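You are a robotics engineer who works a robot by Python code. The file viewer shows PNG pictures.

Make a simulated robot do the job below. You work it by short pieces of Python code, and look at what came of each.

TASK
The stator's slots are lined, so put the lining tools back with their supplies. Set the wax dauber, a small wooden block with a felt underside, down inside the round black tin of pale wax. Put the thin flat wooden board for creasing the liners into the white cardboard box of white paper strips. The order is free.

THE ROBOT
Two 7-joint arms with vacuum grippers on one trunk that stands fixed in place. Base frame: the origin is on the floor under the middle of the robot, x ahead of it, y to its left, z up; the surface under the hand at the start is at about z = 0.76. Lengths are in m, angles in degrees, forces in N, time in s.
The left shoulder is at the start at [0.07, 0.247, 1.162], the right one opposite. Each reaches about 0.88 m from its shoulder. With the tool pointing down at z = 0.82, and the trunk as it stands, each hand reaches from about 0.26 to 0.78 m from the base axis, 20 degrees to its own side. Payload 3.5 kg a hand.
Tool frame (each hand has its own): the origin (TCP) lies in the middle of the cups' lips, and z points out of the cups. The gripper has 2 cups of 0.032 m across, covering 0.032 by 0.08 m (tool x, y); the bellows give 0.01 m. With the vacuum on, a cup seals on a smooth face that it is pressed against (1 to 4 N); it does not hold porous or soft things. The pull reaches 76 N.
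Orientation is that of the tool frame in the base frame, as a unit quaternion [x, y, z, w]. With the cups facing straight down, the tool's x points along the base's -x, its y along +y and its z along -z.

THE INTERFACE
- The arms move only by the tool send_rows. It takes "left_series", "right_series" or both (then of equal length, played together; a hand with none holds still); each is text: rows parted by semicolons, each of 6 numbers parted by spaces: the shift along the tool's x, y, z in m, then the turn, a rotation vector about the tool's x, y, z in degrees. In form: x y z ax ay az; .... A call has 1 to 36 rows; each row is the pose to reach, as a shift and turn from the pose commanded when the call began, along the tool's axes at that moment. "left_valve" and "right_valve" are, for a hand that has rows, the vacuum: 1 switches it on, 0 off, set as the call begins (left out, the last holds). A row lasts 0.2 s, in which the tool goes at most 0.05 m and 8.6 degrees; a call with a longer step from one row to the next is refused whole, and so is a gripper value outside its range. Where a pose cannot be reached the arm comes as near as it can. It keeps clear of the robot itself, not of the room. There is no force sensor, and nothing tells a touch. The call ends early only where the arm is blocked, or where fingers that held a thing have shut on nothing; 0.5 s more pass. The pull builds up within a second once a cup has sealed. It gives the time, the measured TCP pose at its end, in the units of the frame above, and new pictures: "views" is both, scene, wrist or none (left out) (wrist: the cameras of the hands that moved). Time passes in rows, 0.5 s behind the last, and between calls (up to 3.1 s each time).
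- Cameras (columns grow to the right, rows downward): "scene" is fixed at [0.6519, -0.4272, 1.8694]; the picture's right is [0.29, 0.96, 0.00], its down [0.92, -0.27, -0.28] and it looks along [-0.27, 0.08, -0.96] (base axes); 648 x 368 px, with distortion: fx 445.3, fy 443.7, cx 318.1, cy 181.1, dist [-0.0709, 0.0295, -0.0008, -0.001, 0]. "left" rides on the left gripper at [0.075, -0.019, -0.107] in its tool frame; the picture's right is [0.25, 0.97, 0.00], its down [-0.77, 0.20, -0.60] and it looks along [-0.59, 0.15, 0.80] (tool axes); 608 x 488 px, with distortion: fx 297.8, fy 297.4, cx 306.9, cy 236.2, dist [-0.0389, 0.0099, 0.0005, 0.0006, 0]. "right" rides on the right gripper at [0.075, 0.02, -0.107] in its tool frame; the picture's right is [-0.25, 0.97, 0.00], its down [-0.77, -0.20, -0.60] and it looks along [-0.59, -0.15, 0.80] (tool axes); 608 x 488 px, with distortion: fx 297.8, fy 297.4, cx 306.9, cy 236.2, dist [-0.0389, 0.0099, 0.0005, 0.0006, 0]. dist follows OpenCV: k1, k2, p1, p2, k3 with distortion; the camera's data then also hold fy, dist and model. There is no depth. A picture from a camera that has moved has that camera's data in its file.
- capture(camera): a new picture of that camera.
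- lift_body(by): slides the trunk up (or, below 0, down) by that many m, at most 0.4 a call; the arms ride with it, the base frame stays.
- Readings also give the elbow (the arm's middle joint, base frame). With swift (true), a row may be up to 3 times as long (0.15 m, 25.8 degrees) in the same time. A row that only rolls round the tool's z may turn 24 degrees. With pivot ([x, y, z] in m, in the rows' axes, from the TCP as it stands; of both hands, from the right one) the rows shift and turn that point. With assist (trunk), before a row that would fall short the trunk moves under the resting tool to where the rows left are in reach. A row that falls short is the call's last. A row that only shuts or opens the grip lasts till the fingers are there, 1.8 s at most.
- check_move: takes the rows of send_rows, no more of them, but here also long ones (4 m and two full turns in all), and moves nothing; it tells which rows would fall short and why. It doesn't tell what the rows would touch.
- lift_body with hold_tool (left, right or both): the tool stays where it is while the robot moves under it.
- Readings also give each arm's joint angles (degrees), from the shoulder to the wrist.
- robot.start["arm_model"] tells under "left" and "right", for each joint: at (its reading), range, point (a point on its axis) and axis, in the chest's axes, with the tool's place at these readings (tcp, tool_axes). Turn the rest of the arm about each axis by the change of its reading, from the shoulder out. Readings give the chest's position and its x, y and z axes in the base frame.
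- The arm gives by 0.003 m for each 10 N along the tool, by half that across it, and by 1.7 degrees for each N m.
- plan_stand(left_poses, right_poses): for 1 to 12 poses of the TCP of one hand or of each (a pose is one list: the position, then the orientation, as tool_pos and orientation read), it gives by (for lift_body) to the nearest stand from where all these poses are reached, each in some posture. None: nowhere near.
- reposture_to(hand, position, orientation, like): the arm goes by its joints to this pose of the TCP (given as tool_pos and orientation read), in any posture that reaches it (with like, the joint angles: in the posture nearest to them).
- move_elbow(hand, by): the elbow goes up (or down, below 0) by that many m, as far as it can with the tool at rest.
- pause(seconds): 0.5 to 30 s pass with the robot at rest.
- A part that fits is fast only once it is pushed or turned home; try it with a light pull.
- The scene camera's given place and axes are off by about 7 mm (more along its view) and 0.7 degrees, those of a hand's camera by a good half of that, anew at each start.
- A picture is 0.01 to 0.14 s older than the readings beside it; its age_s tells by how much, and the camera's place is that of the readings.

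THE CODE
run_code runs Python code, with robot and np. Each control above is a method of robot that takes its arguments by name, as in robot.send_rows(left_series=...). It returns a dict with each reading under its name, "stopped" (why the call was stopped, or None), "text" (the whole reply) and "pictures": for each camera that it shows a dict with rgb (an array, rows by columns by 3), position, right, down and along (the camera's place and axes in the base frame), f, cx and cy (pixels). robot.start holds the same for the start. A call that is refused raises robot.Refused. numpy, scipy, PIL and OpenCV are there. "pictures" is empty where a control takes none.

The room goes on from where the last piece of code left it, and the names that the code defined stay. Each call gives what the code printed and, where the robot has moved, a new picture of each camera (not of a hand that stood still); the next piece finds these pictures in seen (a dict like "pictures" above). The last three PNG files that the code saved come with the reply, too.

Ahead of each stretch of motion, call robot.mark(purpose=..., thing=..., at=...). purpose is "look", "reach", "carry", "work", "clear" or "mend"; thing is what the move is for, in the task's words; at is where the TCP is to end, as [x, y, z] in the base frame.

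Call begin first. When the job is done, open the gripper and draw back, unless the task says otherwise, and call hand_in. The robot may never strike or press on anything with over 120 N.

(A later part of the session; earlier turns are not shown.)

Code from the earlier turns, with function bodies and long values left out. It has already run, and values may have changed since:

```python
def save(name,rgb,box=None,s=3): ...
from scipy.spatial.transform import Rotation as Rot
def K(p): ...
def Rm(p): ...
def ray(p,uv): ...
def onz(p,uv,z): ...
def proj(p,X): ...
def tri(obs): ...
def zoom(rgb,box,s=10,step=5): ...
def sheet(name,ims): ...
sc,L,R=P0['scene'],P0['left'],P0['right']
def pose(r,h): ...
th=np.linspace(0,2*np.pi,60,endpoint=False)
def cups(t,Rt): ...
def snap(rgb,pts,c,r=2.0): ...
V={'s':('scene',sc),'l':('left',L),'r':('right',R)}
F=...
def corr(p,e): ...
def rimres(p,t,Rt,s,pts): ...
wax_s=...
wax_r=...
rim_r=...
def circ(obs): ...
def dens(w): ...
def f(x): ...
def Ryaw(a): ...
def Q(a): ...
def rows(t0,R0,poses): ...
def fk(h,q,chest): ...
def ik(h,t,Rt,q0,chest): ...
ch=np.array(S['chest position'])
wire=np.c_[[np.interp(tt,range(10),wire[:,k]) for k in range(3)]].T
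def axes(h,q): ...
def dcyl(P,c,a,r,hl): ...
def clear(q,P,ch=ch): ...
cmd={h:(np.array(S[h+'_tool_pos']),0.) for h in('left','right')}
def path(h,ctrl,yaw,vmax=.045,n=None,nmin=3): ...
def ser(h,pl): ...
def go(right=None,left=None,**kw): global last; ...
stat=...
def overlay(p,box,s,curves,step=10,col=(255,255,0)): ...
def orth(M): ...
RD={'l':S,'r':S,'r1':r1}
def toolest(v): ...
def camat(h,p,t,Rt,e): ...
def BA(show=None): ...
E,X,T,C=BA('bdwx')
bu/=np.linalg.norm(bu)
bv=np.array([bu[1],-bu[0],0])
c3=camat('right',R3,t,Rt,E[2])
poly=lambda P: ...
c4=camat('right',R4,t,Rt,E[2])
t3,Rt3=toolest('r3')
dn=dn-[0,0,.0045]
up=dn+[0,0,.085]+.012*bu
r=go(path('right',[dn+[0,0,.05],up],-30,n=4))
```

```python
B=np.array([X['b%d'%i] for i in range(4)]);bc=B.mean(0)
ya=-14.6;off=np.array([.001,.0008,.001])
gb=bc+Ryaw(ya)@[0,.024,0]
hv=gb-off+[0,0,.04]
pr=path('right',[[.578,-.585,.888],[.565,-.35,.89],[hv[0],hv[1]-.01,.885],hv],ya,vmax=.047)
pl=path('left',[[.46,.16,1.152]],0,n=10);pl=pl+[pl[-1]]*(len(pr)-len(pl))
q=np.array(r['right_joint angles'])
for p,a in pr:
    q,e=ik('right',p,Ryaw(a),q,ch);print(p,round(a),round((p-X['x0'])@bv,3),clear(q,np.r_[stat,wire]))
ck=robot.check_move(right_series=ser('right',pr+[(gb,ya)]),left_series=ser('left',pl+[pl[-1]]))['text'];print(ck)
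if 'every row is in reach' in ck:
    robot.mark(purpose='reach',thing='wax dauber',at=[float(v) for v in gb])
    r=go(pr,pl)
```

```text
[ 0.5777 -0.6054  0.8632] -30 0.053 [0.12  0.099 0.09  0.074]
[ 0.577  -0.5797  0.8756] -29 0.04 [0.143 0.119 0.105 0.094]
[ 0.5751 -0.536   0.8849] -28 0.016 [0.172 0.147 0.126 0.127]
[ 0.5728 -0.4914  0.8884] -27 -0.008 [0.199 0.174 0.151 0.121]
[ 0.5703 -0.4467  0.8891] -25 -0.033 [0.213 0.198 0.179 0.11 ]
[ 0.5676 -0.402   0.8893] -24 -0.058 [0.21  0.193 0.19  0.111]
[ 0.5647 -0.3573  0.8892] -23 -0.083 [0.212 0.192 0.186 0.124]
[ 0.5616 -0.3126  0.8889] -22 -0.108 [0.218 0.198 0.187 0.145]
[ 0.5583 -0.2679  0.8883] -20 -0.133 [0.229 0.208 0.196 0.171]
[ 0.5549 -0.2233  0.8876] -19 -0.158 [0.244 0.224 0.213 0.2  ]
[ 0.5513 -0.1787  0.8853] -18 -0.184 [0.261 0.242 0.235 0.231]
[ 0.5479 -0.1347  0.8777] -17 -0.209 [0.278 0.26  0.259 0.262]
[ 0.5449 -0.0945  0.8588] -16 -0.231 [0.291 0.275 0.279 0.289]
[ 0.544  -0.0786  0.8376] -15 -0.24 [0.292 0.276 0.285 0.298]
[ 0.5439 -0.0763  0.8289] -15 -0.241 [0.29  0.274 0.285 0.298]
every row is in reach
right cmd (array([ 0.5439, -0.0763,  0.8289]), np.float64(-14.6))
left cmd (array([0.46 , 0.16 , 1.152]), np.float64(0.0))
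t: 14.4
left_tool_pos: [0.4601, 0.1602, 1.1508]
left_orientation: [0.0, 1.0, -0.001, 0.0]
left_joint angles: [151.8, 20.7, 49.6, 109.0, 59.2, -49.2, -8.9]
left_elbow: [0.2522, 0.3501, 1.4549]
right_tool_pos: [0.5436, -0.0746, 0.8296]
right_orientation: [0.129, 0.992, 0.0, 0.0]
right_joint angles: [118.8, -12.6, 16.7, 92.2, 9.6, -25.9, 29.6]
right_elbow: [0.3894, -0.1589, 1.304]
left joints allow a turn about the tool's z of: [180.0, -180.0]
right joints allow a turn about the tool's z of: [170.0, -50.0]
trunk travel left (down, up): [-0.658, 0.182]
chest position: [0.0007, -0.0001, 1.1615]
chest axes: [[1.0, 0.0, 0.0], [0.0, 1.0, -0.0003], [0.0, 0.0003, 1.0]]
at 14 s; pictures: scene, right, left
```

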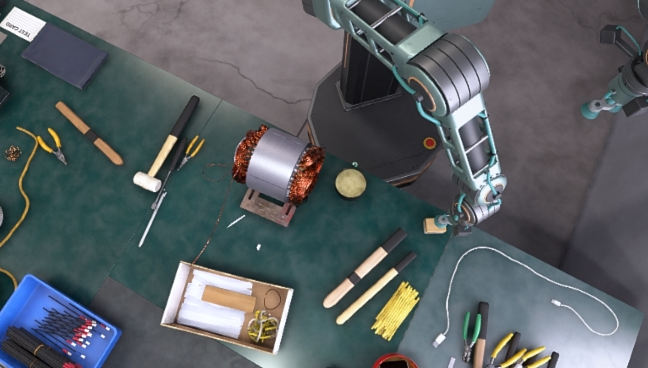

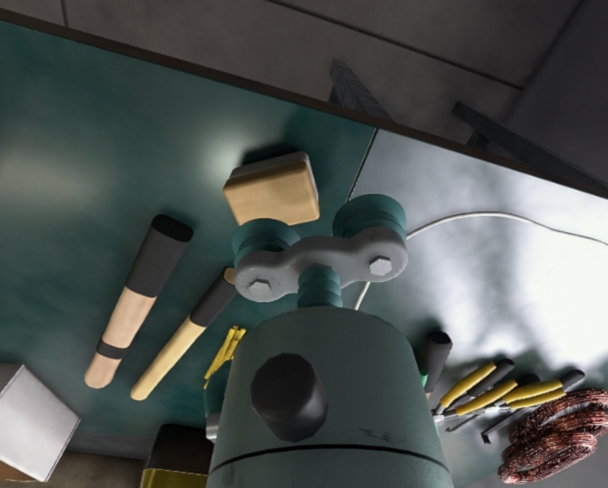

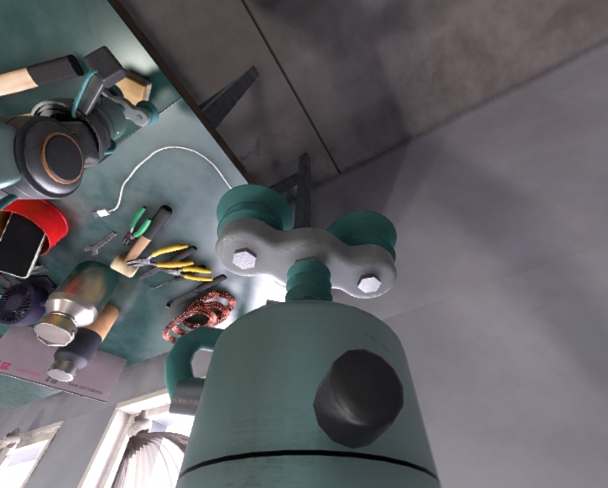

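```python
R5=seen['right'];r5=r;L5=seen['left'];S5=seen['scene']
V['r5']=('right',R5);RD['r5']=r5;V['l5']=('left',L5);RD['l5']=r5
t,Rt=toolest('r5');c5=camat('right',R5,t,Rt,E[2]);print(t)
l5=camat('left',L5,*toolest('l5'),E[1])
sheet('a.png',[overlay(c5,(210,140,335,240),10,[B])])
sheet('b.png',[overlay(l5,(95,55,170,135),10,[B]+[c[::4] for c in cups(t,Rt)])])
sheet('c.png',[overlay(c5,(75,270,255,410),7,[[X[n] for n in X]])])
```

```text
[ 0.5434 -0.0741  0.8287]
at 14 s; pictures: a.png, b.png, c.png
```

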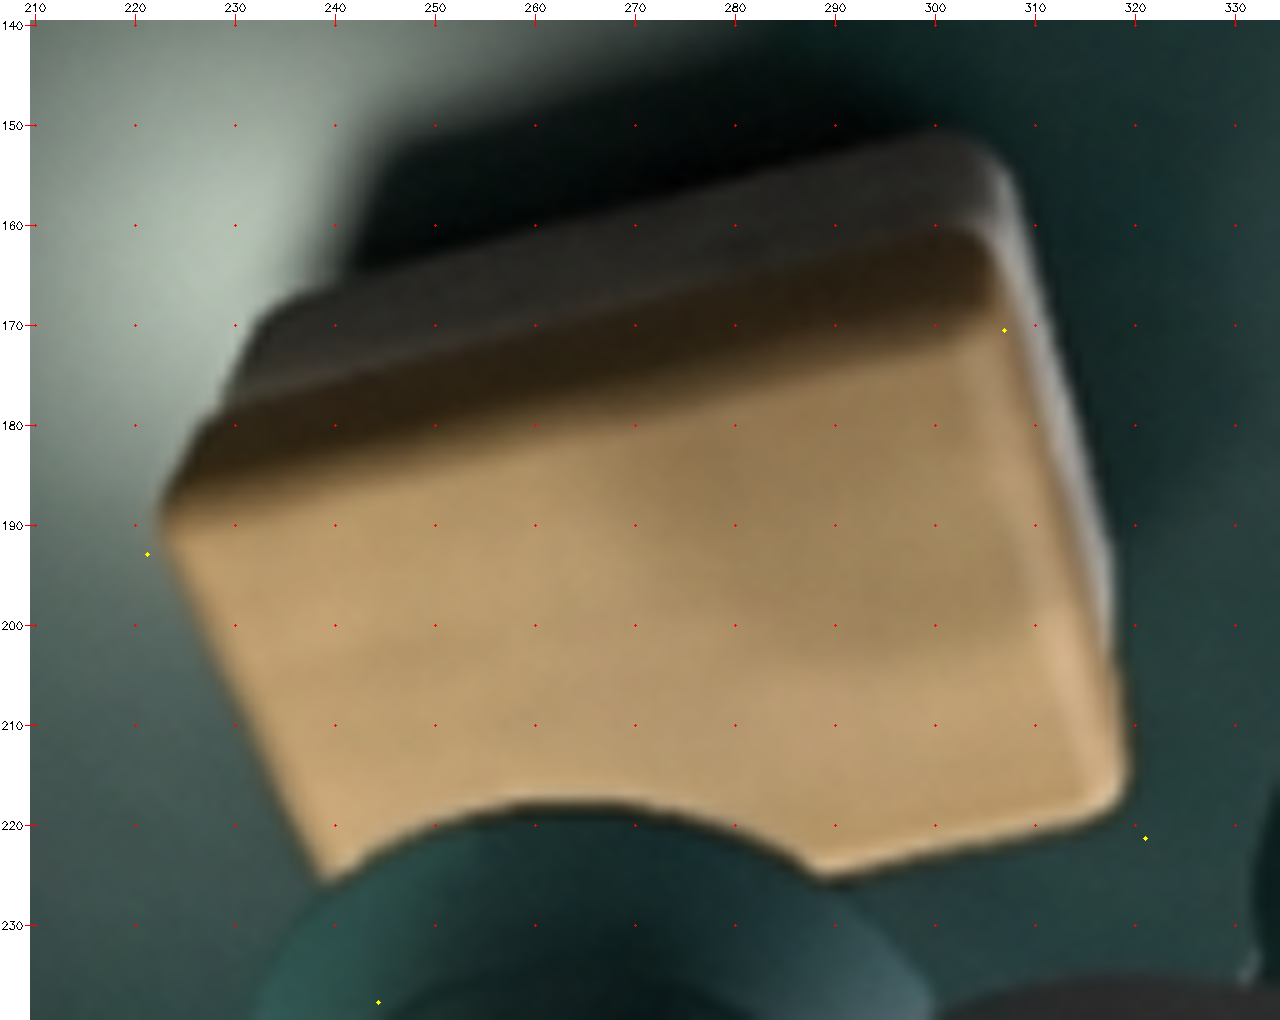

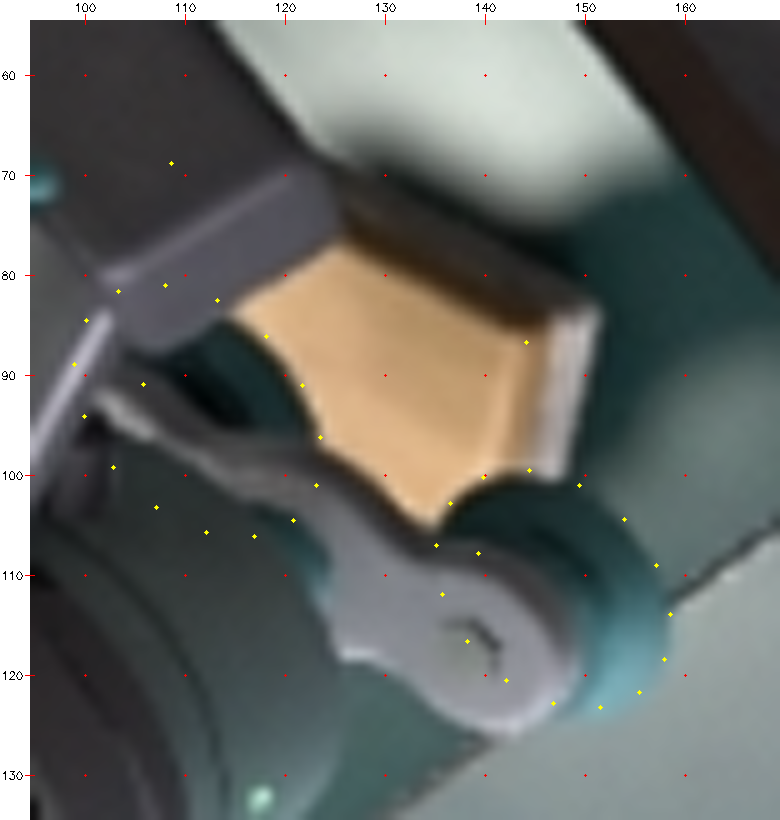

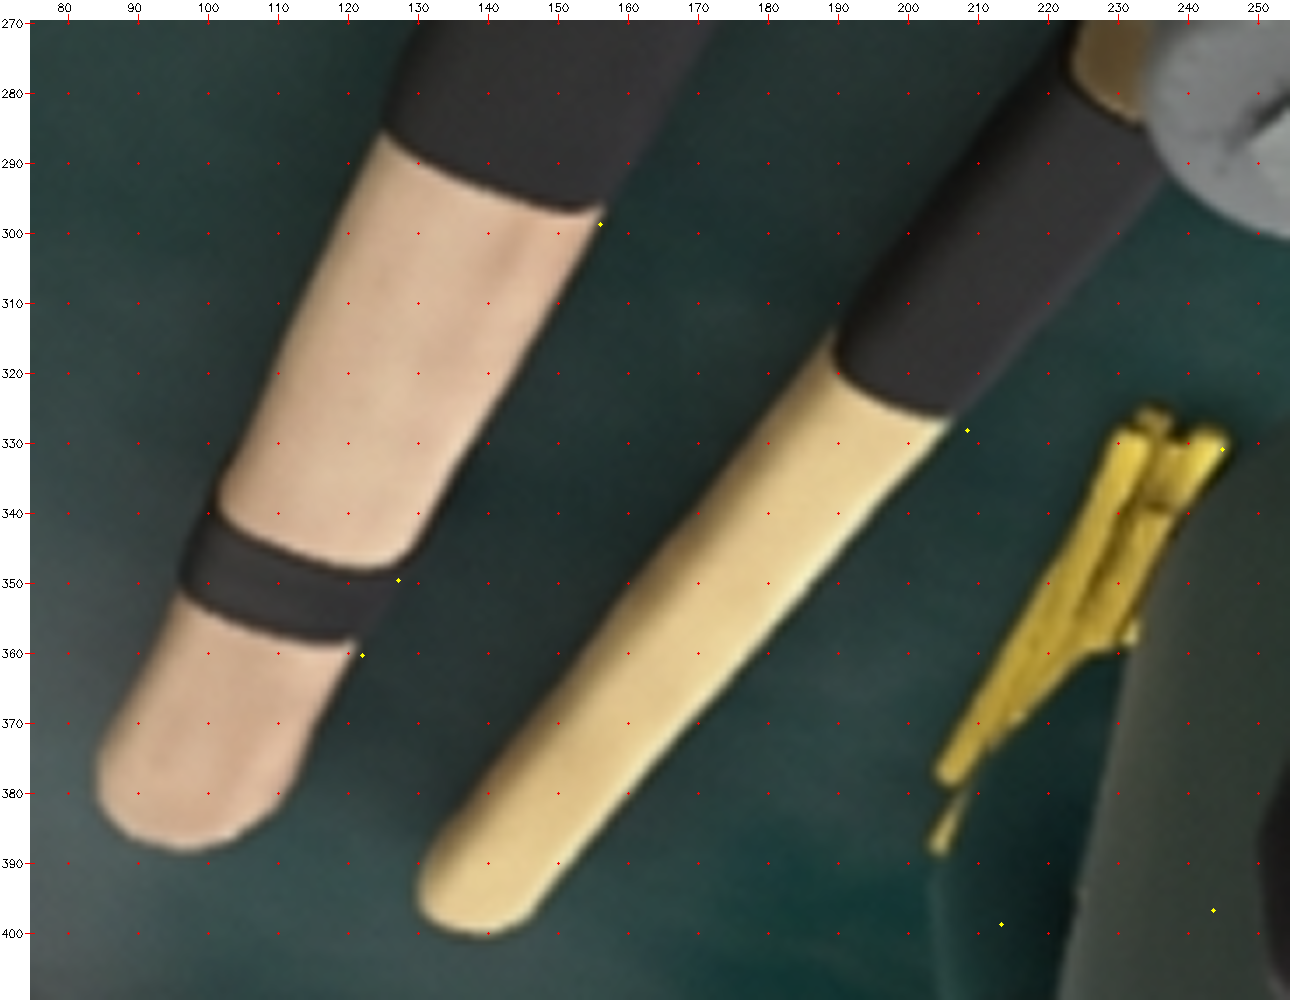

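```python
for v in('r3','r4'): V.pop(v,None)
for n,uv in dict(b0=(222,189.7),b1=(306.5,168.5),b2=(320,219),k0=(156.3,296.3),k1=(127.5,346.7),k2=(121.3,358.5),k3=(206,326.7)).items(): F[n]['r5']=uv
F['b1']['l5']=(144,86)
E,X,T,C=BA('bdw')
t,Rt=T['r5'];print(t,Rot.from_matrix(Ryaw(ya).T@Rt).as_rotvec(degrees=True))
B=np.array([X['b%d'%i] for i in range(4)]);Bl=(B-t)@Ryaw(ya);print(Bl,Bl.mean(0))
# bottom edge of near side
o,d=ray(C['r5'],(270,157.7));o=(o-t)@Ryaw(ya);d=d@Ryaw(ya);print('bottom',o+d*(Bl[:2,0].mean()-o[0])/d[0], (onz(C['r5'],(270,157.7),.761)-t)@Ryaw(ya))
```

```text
s {'x1': [-1.4, -0.1]}
l {'k3': [-0.0, -0.7]}
r {'b0': [0.8, -0.4]}
r1 {}
r5 {}
l5 {}
cost 39.69934091699754
[[-0.0031 -0.0065 -0.0071 -0.0054 -0.0059  0.0026]
 [-0.0011  0.0001  0.0016  0.0002  0.0007 -0.0076]
 [-0.0052 -0.0025 -0.0037  0.0034  0.0041 -0.0019]]
[[-0.0001 -0.0003 -0.0003  0.0001  0.0003  0.0003]
 [ 0.     -0.      0.0001 -0.0002  0.0002  0.    ]
 [-0.0002  0.0002 -0.0001  0.0001  0.0001 -0.0002]
 [ 0.0002  0.      0.0003  0.0003 -0.0002 -0.0006]
 [ 0.0001  0.0001 -0.     -0.0002 -0.0003 -0.0002]]
b0 [ 0.5163 -0.1184  0.7884] [0.0005 0.0006 0.001 ]
b1 [ 0.5284 -0.0706  0.7885] [0.0006 0.0005 0.001 ]
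b2 [ 0.5608 -0.0794  0.7885] [0.0007 0.0005 0.001 ]
b3 [ 0.5482 -0.1263  0.7886] [0.0007 0.0007 0.001 ]
d0 [ 0.4401 -0.4665  0.7658] [0.0006 0.0006 0.0008]
d1 [ 0.5313 -0.3745  0.7659] [0.0006 0.0005 0.0009]
d2 [ 0.5595 -0.4027  0.7658] [0.0006 0.0006 0.0009]
d3 [ 0.4677 -0.4943  0.7658] [0.0006 0.0007 0.0009]
w0 [ 0.3715 -0.5508  0.7595] [0.001  0.0009 0.0025]
w1 [ 0.3895 -0.6022  0.759 ] [0.001  0.0011 0.0024]
w2 [ 0.46   -0.5374  0.7594] [0.0006 0.0008 0.0011]
[ 0.5436 -0.074   0.829 ] [0.0273 0.0062 0.2141]
[[ 0.0152 -0.0498  0.0405]
 [ 0.0155 -0.0005  0.0405]
 [-0.0181 -0.0009  0.0405]
 [-0.0176 -0.0494  0.0404]] [-0.0012 -0.0251  0.0405]
bottom [ 0.0154 -0.0242  0.0706] [ 0.0163 -0.0237  0.068 ]
at 14 s; pictures: none, as the robot has not moved
```

```python
gp=cmd['right'][0]+Ryaw(ya)@[-.0011,-.0010,.0428]
r=go(path('right',[gp+[0,0,.02],gp],ya,n=5),right_valve=1)
R6=robot.capture(camera='right')['pictures']['right'];r6=r
sheet('a.png',[zoom(R6['rgb'],(190,170,350,310),7,10)])
```

```text
right cmd (array([ 0.5447, -0.0775,  0.7861]), np.float64(-14.6))
t: 15.6
left_tool_pos: [0.4584, 0.1619, 1.1516]
left_orientation: [0.0, 1.0, -0.001, 0.0]
left_joint angles: [151.8, 20.7, 49.6, 109.1, 59.2, -49.1, -8.9]
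left_elbow: [0.2522, 0.3501, 1.4549]
right_tool_pos: [0.5451, -0.0756, 0.7905]
right_orientation: [0.129, 0.992, -0.01, -0.001]
right_joint angles: [112.9, -14.0, 14.9, 88.1, 10.2, -24.5, 29.1]
right_elbow: [0.4009, -0.1506, 1.2705]
right joints allow a turn about the tool's z of: [180.0, -60.0]
trunk travel left (down, up): [-0.658, 0.182]
chest position: [-0.0008, 0.0002, 1.1619]
chest axes: [[1.0, 0.0001, 0.0012], [-0.0001, 1.0, -0.0006], [-0.0012, 0.0006, 1.0]]
at 16 s; pictures: scene, right, a.png
```

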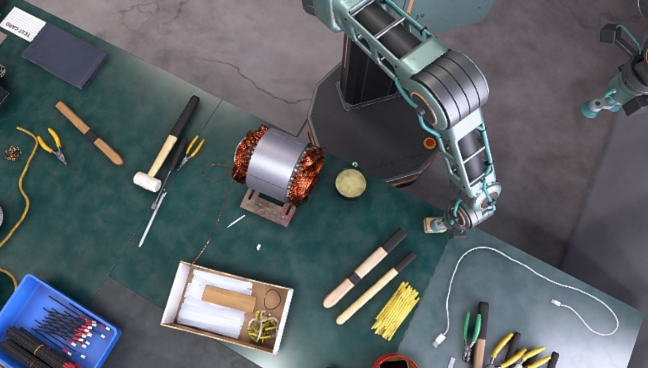

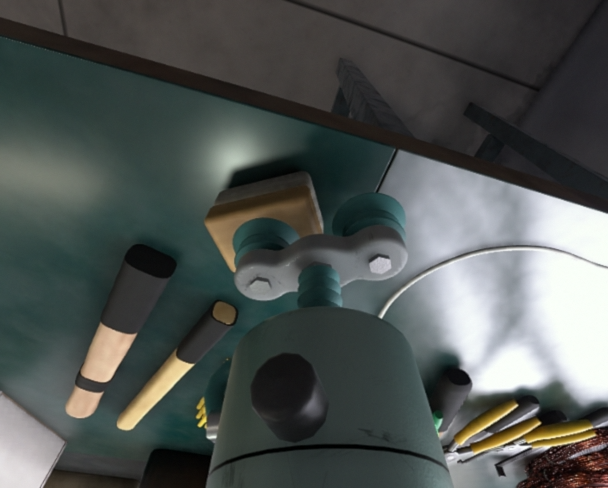

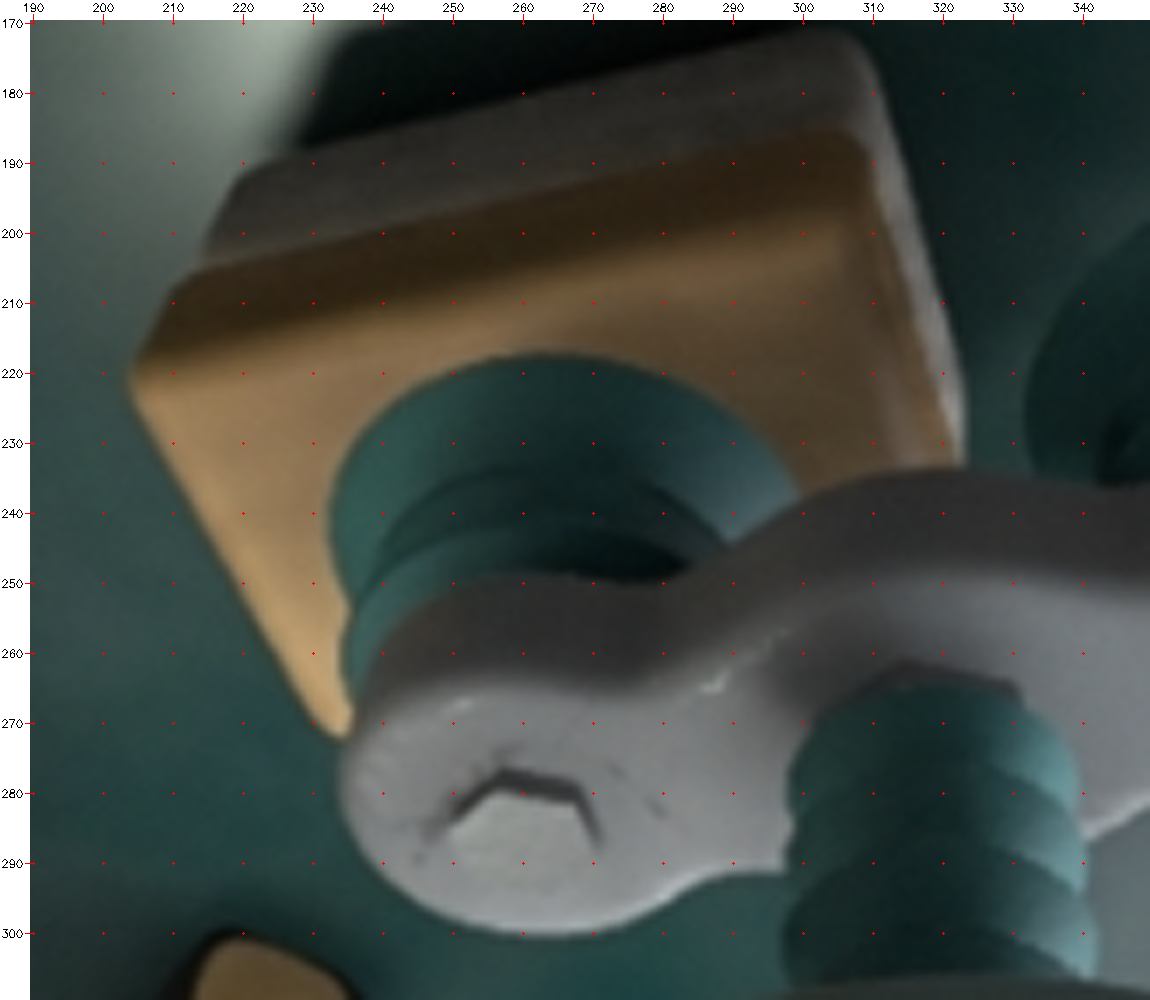

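```python
t,Rt=T['r5']
print([Rt.T@(onz(C['r5'],uv,t[2])-t) for uv in[(203.5,220),(308,197),(233,273.5)]])
def circ2(): return circ([(C['s'],wax_s),(C['r'],wax_r)]),circ([(C['s'],[(334,182.5),(350.5,167),(367,182.5),(350.5,197.5)]),(C['r'],rim_r)])
print(circ2())
tin=circ2()[0][0][:3]
gt=tin+Ryaw(ya)@[0,.024,-.03]
robot.mark(purpose='carry',thing='wax dauber',at=[float(v) for v in gt])
r=go(path('right',[gp+[0,0,.025],gp+[-.006,-.007,.04]],ya,n=3))
```

```text
[array([ 0.021, -0.046,  0.   ]), array([0.0205, 0.0014, 0.    ]), array([-0.0126, -0.0462,  0.    ])]
((array([ 0.3746, -0.2689,  0.7882,  0.0379]), np.float64(0.00047118734280097817)), (array([ 0.3752, -0.2691,  0.7955,  0.0403]), np.float64(0.0006269084447874084)))
right cmd (array([ 0.5387, -0.0845,  0.8261]), np.float64(-14.6))
t: 16.9
left_tool_pos: [0.4601, 0.1614, 1.1524]
left_orientation: [0.0, 1.0, -0.001, 0.0]
left_joint angles: [151.8, 20.7, 49.6, 109.0, 59.2, -49.2, -8.9]
left_elbow: [0.2485, 0.352, 1.4524]
right_tool_pos: [0.5406, -0.084, 0.8256]
right_orientation: [0.127, 0.992, -0.005, 0.001]
right_joint angles: [119.0, -12.3, 16.0, 93.5, 9.7, -25.0, 28.9]
right_elbow: [0.3878, -0.1644, 1.3028]
right joints allow a turn about the tool's z of: [170.0, -60.0]
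trunk travel left (down, up): [-0.658, 0.182]
chest position: [-0.0001, 0.0007, 1.1627]
chest axes: [[1.0, 0.0, 0.0001], [0.0, 1.0, -0.0001], [-0.0001, 0.0001, 1.0]]
at 17 s; pictures: scene, right
```

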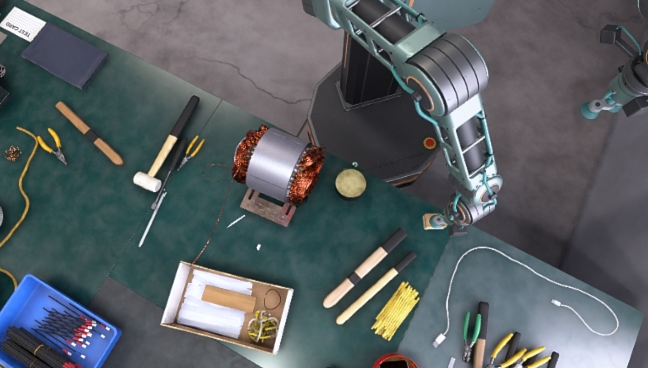

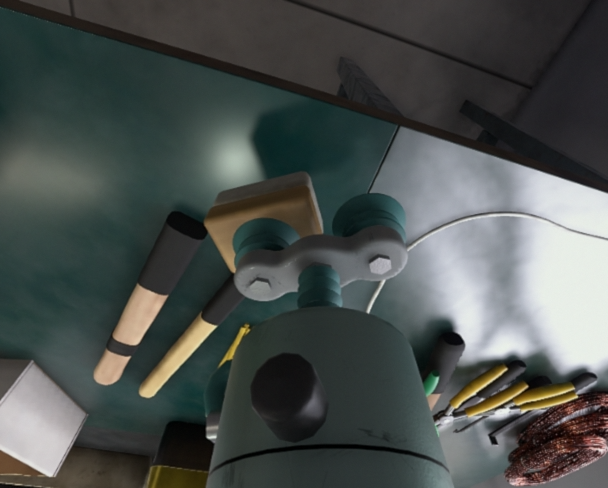

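```python
R7=seen['right'];r7=r
bl_=np.array([.003,-.023,.03])
gt=tin-Ryaw(ya)@bl_
hv=gt-[.001,.001,0]+[0,0,.03]
pr=path('right',[[.515,-.11,.858],hv+[.02,.02,.012],hv],ya,vmax=.035)
q=np.array(r['right_joint angles'])
for p,a in pr+[(gt,ya)]:
    q,e=ik('right',p,Ryaw(a),q,ch);print(p,np.round(q),clear(q,stat),round(dcyl(stat,p+[0,0,.08],np.array([0,0,1.]),.05,.08),3))
ck=robot.check_move(right_series=ser('right',pr+[(gt,ya)]))['text'];print(ck)
if 'every row is in reach' in ck: r=go(pr)
```

```text
[ 0.5349 -0.0886  0.8309] [120. -11.  16.  95.   9. -24.  29.] [0.283 0.266 0.267 0.284] 0.264
[ 0.5235 -0.1008  0.8411] [122. -10.  16.  99.   9. -23.  28.] [0.275 0.258 0.254 0.269] 0.247
[ 0.5038 -0.1216  0.8515] [125.  -8.  15. 105.   8. -20.  27.] [0.261 0.243 0.23  0.243] 0.219
[ 0.4831 -0.1435  0.8569] [128.  -6.  14. 111.   8. -16.  26.] [0.246 0.227 0.205 0.216] 0.189
[ 0.4621 -0.1656  0.859 ] [129.  -4.  12. 116.   7. -13.  24.] [0.231 0.211 0.178 0.189] 0.159
[ 0.4411 -0.1877  0.8591] [130.  -2.  10. 121.   7.  -9.  22.] [0.216 0.196 0.152 0.163] 0.128
[ 0.4199 -0.2098  0.858 ] [131.  -0.   8. 126.   6.  -6.  19.] [0.203 0.183 0.127 0.137] 0.098
[ 0.3988 -0.2316  0.8546] [131.   2.   5. 130.   6.  -2.  16.] [0.191 0.171 0.102 0.113] 0.067
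[ 0.3864 -0.2444  0.8504] [131.   4.   4. 132.   5.   1.  14.] [0.182 0.163 0.087 0.099] 0.05
[ 0.3823 -0.2484  0.8482] [131.   4.   3. 132.   5.   2.  14.] [0.179 0.16  0.082 0.094] 0.044
[ 0.3833 -0.2474  0.8182] [125.   4.   3. 130.   5.   5.  14.] [0.153 0.136 0.063 0.083] 0.045
every row is in reach
right cmd (array([ 0.3823, -0.2484,  0.8482]), np.float64(-14.6))
t: 19.3
left_tool_pos: [0.4603, 0.1615, 1.1522]
left_orientation: [0.0, 1.0, -0.001, 0.0]
left_joint angles: [151.8, 20.7, 49.6, 109.0, 59.2, -49.2, -8.9]
left_elbow: [0.2485, 0.352, 1.4524]
right_tool_pos: [0.3823, -0.2473, 0.8485]
right_orientation: [0.125, 0.992, 0.0, 0.002]
right_joint angles: [130.9, 4.2, 3.3, 132.7, 5.3, 2.0, 13.6]
right_elbow: [0.3601, -0.2686, 1.3725]
right joints allow a turn about the tool's z of: [160.0, -190.0]
trunk travel left (down, up): [-0.658, 0.182]
chest position: [0.0001, 0.0007, 1.1627]
chest axes: [[1.0, 0.0, -0.0001], [0.0, 1.0, -0.0002], [0.0001, 0.0002, 1.0]]
at 19 s; pictures: scene, right
```

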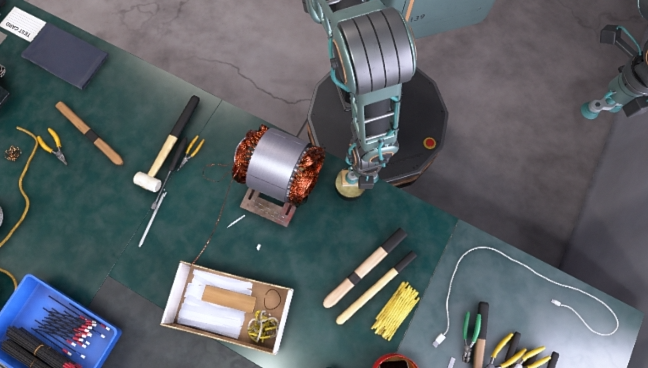

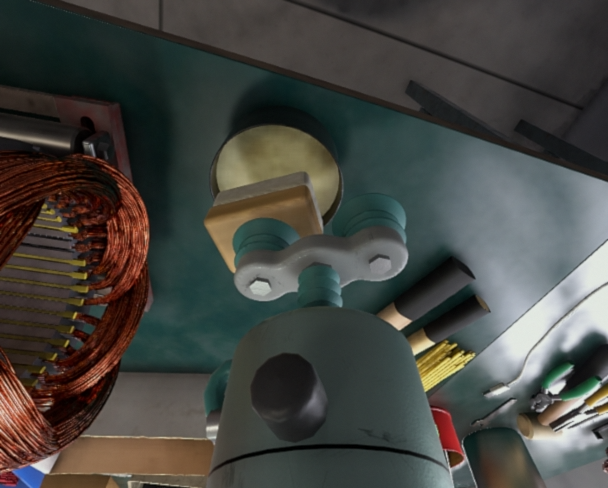

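```python
R8=seen['right'];r8=r
V['r8']=('right',R8);RD['r8']=r8
t,Rt=toolest('r8');c8=camat('right',R8,t,Rt,E[2]);print(t)
(wx,_),(rm,_)=circ2()
ring=lambda c:np.c_[c[0]+c[3]*np.cos(th),c[1]+c[3]*np.sin(th),c[2]+0*th]
foot=np.array([bl_+[a*.017,b*.0247,0] for a,b in[(1,-1),(1,1),(-1,1),(-1,-1)]])
fw=t+foot@Rt.T;fl=fw.copy();fl[:,2]=wx[2]
p=dict(c8);p['rgb']=(255*(R8['rgb']/255.)**.6)
sheet('a.png',[overlay(p,(190,95,365,280),6,[ring(wx),ring(rm),poly(fl),fw,fw+[0,0,.03]])])
sheet('b.png',[zoom(p['rgb'],(195,95,360,245),8,10)])
```

```text
[ 0.3827 -0.2474  0.8485]
at 19 s; pictures: a.png, b.png
```

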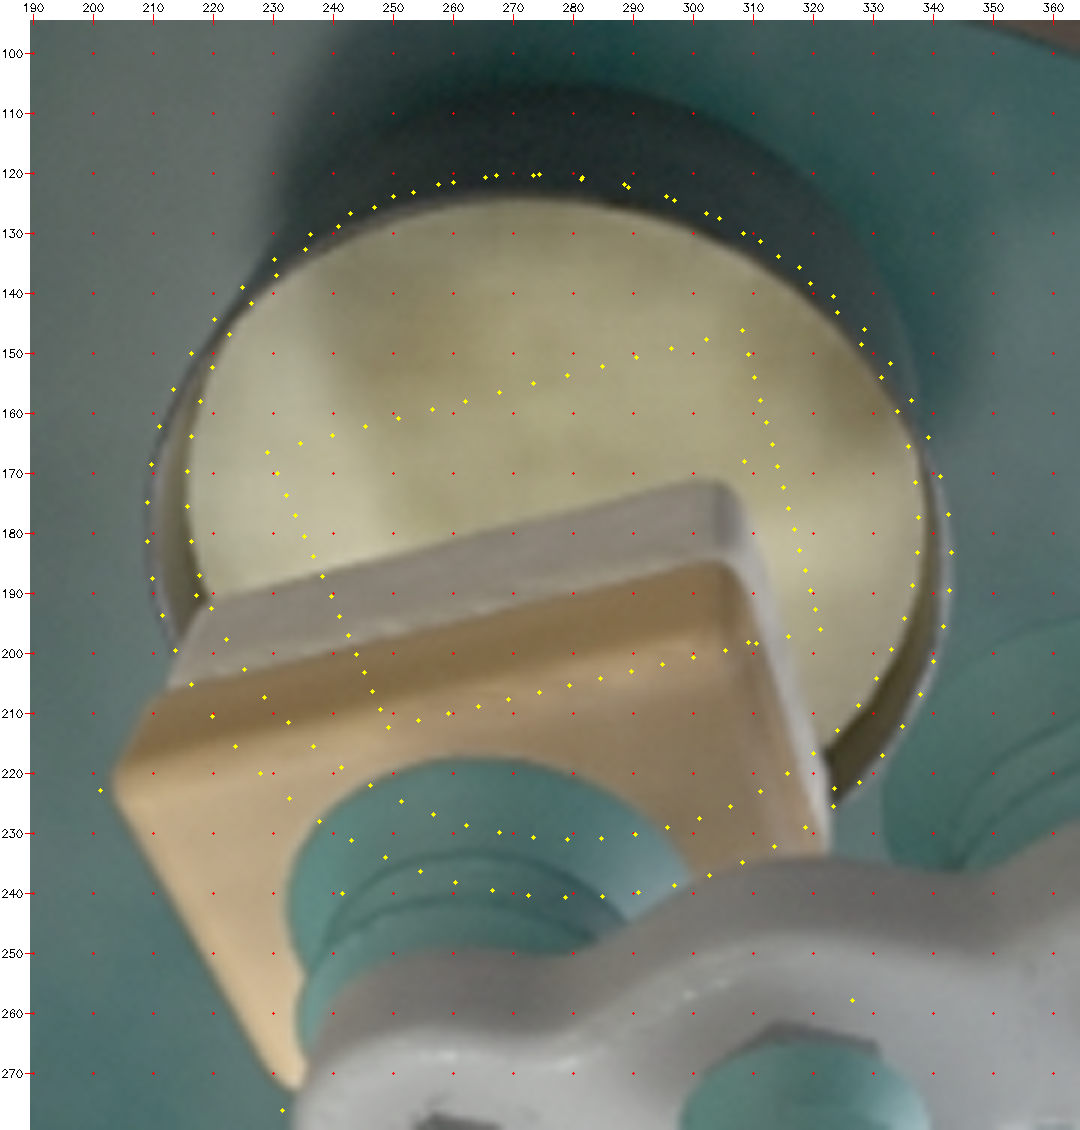

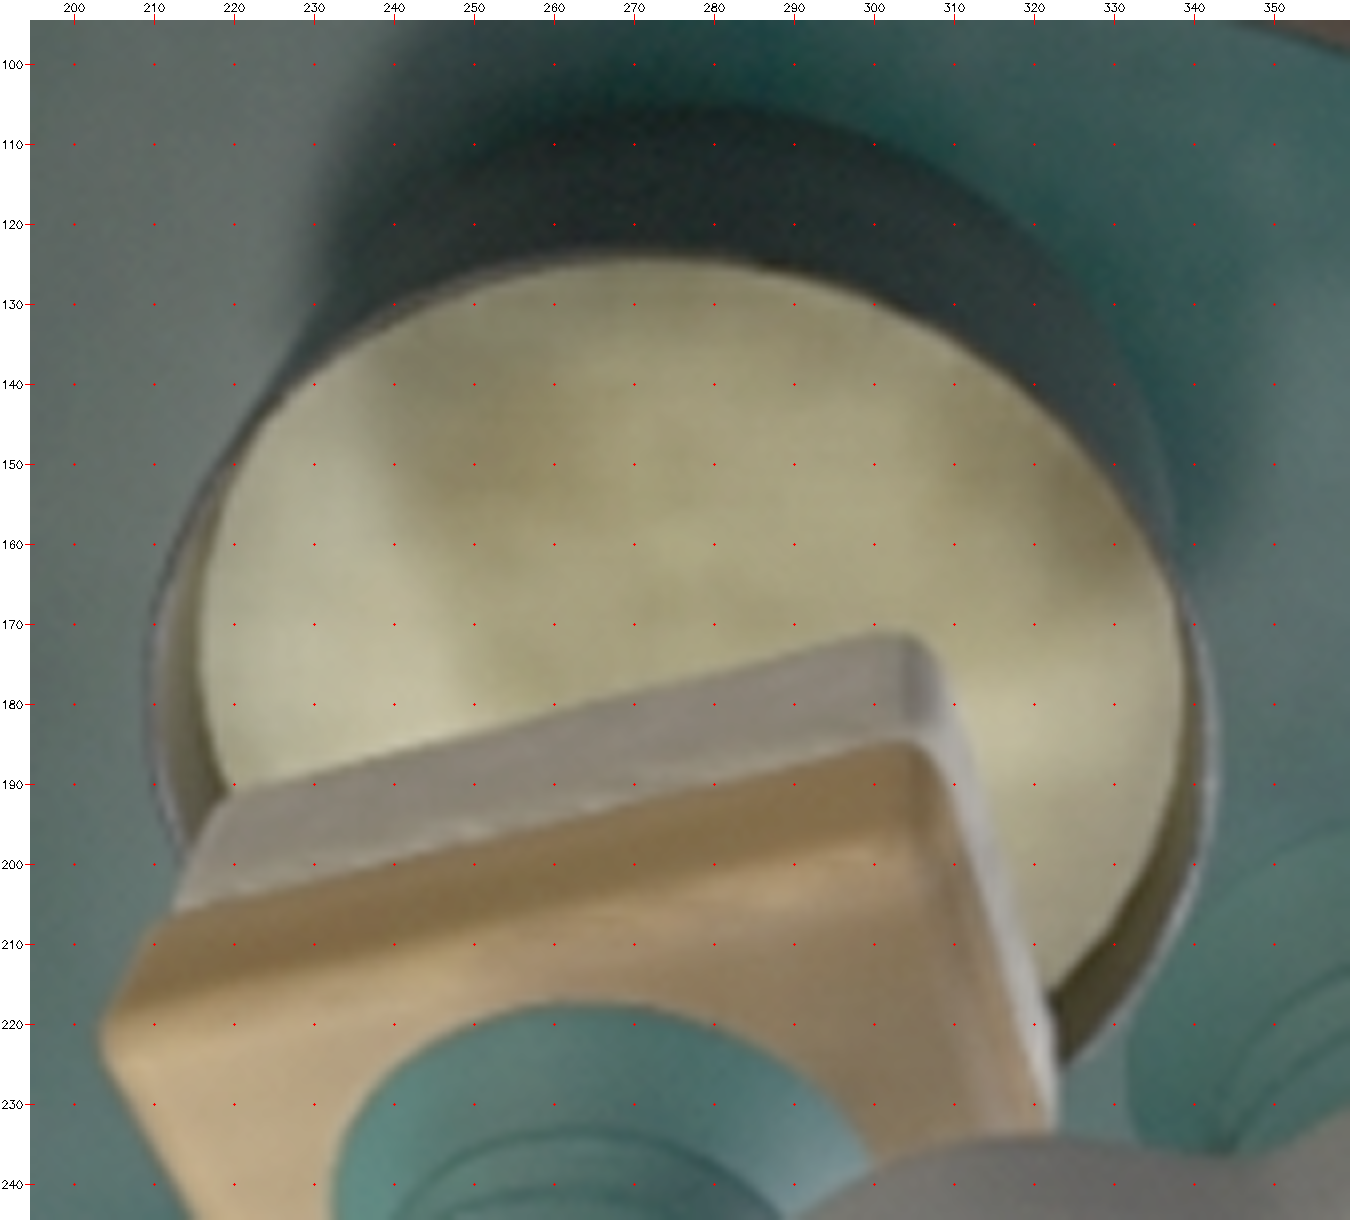

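```python
w8=[(217.7,156),(215.8,165),(215.5,175),(218,187),(338.7,178),(337.7,190),(334,201),(328,210),(323,214.7)]
m8=[(209.5,167),(208.3,180),(210,192),(240,129),(270,122.7),(300,128),(341,171),(343.3,185),(341,201),(333,216),(325,224)]
wx=circ([(C['s'],wax_s),(C['r'],wax_r),(c8,w8)]);rm=circ([(C['r'],rim_r),(c8,m8)]);print(wx,rm)
cen=(wx[0][:2]+rm[0][:2])/2
d=np.r_[cen,wx[0][2]]-(t+Rt@bl_);print(d)
assert abs(d[:2]).max()<.005 and -.036<d[2]<-.025
dn=cmd['right'][0]+d-[0,0,.0012]
r=go(path('right',[dn+[0,0,.018],dn],ya,n=5))
```

```text
(array([ 0.3747, -0.2689,  0.7882,  0.038 ]), np.float64(0.0004951544856722789)) (array([ 0.3751, -0.2692,  0.7965,  0.0399]), np.float64(0.00040787343415617775))
[ 0.0007 -0.0001 -0.0303]
right cmd (array([ 0.383 , -0.2485,  0.8168]), np.float64(-14.6))
t: 20.6
left_tool_pos: [0.4603, 0.1613, 1.1523]
left_orientation: [0.0, 1.0, -0.001, 0.0]
left_joint angles: [151.8, 20.7, 49.6, 109.0, 59.2, -49.2, -8.9]
left_elbow: [0.2485, 0.352, 1.4524]
right_tool_pos: [0.3844, -0.2464, 0.817]
right_orientation: [0.126, 0.992, 0.0, 0.002]
right_joint angles: [125.0, 4.0, 3.4, 129.9, 5.2, 5.0, 13.6]
right_elbow: [0.3803, -0.2671, 1.3419]
right joints allow a turn about the tool's z of: [160.0, -190.0]
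trunk travel left (down, up): [-0.658, 0.182]
chest position: [0.0002, 0.0006, 1.1628]
chest axes: [[1.0, 0.0, -0.0002], [0.0, 1.0, 0.0], [0.0002, 0.0, 1.0]]
at 21 s; pictures: scene, right
```

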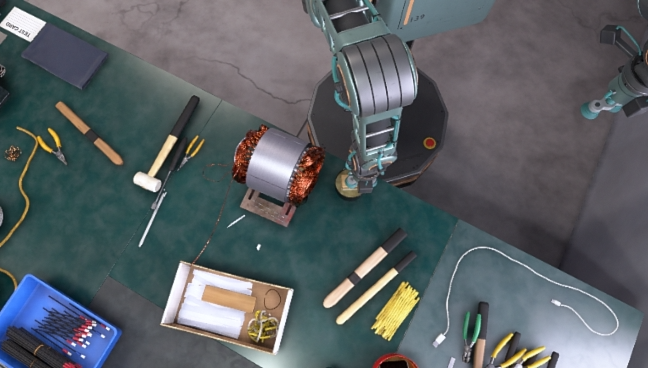

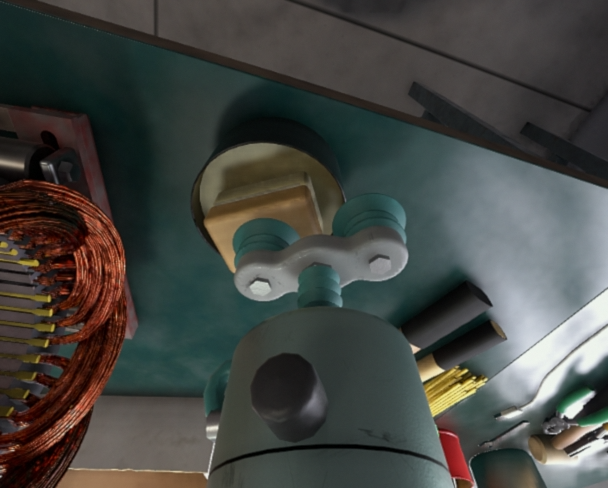

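```python
R9=seen['right']
dn=dn-[0,0,.0025]
r=go([(dn,ya)])
R10=robot.capture(camera='right')['pictures']['right']
sheet('a.png',[zoom(255*(k['rgb']/255.)**.6,(180,130,350,300),4,10) for k in(R9,R10)])
```

```text
right cmd (array([ 0.383 , -0.2485,  0.8143]), -14.6)
t: 21.0
left_tool_pos: [0.4599, 0.1619, 1.1523]
left_orientation: [0.0, 1.0, -0.001, 0.0]
left_joint angles: [151.8, 20.7, 49.6, 109.0, 59.2, -49.2, -8.9]
left_elbow: [0.2514, 0.3517, 1.4554]
right_tool_pos: [0.3844, -0.2464, 0.8166]
right_orientation: [0.126, 0.992, -0.001, 0.002]
right_joint angles: [124.9, 4.1, 3.3, 129.8, 5.2, 4.9, 13.5]
right_elbow: [0.3803, -0.2671, 1.3419]
right joints allow a turn about the tool's z of: [160.0, -190.0]
trunk travel left (down, up): [-0.658, 0.182]
chest position: [-0.0003, 0.0011, 1.1629]
chest axes: [[1.0, 0.0, 0.0003], [0.0, 1.0, -0.0006], [-0.0003, 0.0006, 1.0]]
at 21 s; pictures: scene, a.png
```

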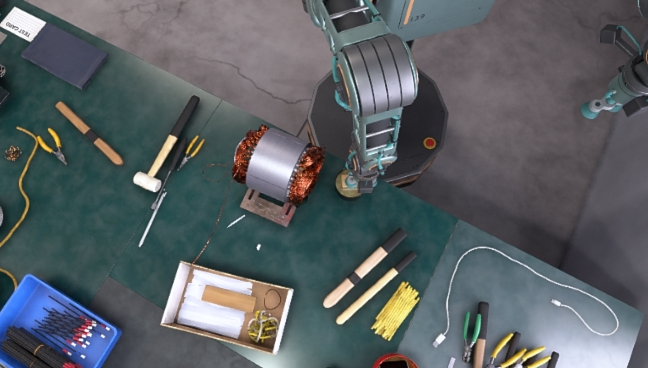

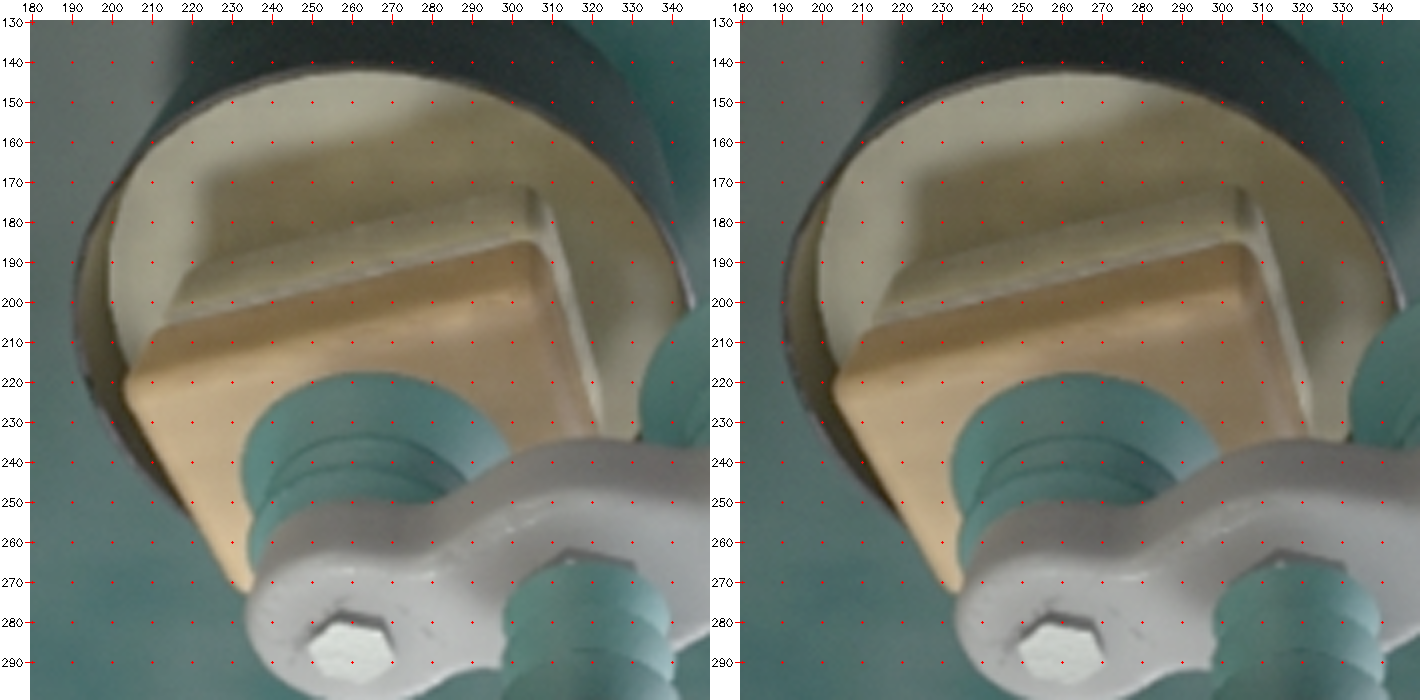

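```python
up=dn+[.01,.06,.14]
pr=path('right',[dn+[0,0,.09],up],ya,n=6)
ck=robot.check_move(right_series=ser('right',pr))['text'];print(ck)
robot.mark(purpose='clear',thing='wax dauber',at=[float(v) for v in up])
r=go([cmd['right']],right_valve=0)
if 'every row is in reach' in ck: r=go(pr)
Se=robot.capture(camera='scene')['pictures']['scene']
save('a.png',Se['rgb'],(140,110,480,368),4)
save('b.png',np.clip(abs(Se['rgb'].astype(int)-sc['rgb'].astype(int))*3,0,255),None,2)
```

```text
every row is in reach
right cmd (array([ 0.383 , -0.2485,  0.8143]), -14.6)
t: 22.0
left_tool_pos: [0.4602, 0.1617, 1.1523]
left_orientation: [0.0, 1.0, -0.001, 0.0]
left_joint angles: [151.8, 20.7, 49.6, 109.0, 59.2, -49.2, -8.9]
left_elbow: [0.2478, 0.3529, 1.4547]
right_tool_pos: [0.3835, -0.2487, 0.8143]
right_orientation: [0.126, 0.992, -0.002, 0.001]
right_joint angles: [124.5, 4.0, 3.4, 129.7, 5.2, 5.2, 13.6]
right_elbow: [0.3806, -0.27, 1.3377]
right joints allow a turn about the tool's z of: [160.0, -190.0]
trunk travel left (down, up): [-0.658, 0.182]
chest position: [0.0, 0.001, 1.1627]
chest axes: [[1.0, -0.0001, 0.0], [0.0001, 1.0, -0.0005], [0.0, 0.0005, 1.0]]
right cmd (array([ 0.393 , -0.1885,  0.9543]), np.float64(-14.6))
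t: 23.5
left_tool_pos: [0.4602, 0.1613, 1.1522]
left_orientation: [0.0, 1.0, 0.0, 0.0]
left_joint angles: [151.8, 20.6, 49.6, 109.0, 59.2, -49.2, -8.9]
left_elbow: [0.2488, 0.354, 1.4549]
right_tool_pos: [0.3938, -0.1873, 0.9549]
right_orientation: [0.126, 0.992, -0.002, 0.001]
right_joint angles: [149.8, -1.0, 12.6, 133.9, 6.0, -16.1, 24.3]
right_elbow: [0.2784, -0.2325, 1.4539]
right joints allow a turn about the tool's z of: [150.0, -190.0]
trunk travel left (down, up): [-0.658, 0.182]
chest position: [0.0, 0.0006, 1.1627]
chest axes: [[1.0, 0.0, 0.0], [0.0, 1.0, -0.0001], [0.0, 0.0001, 1.0]]
at 24 s; pictures: scene, right, a.png, b.png
```

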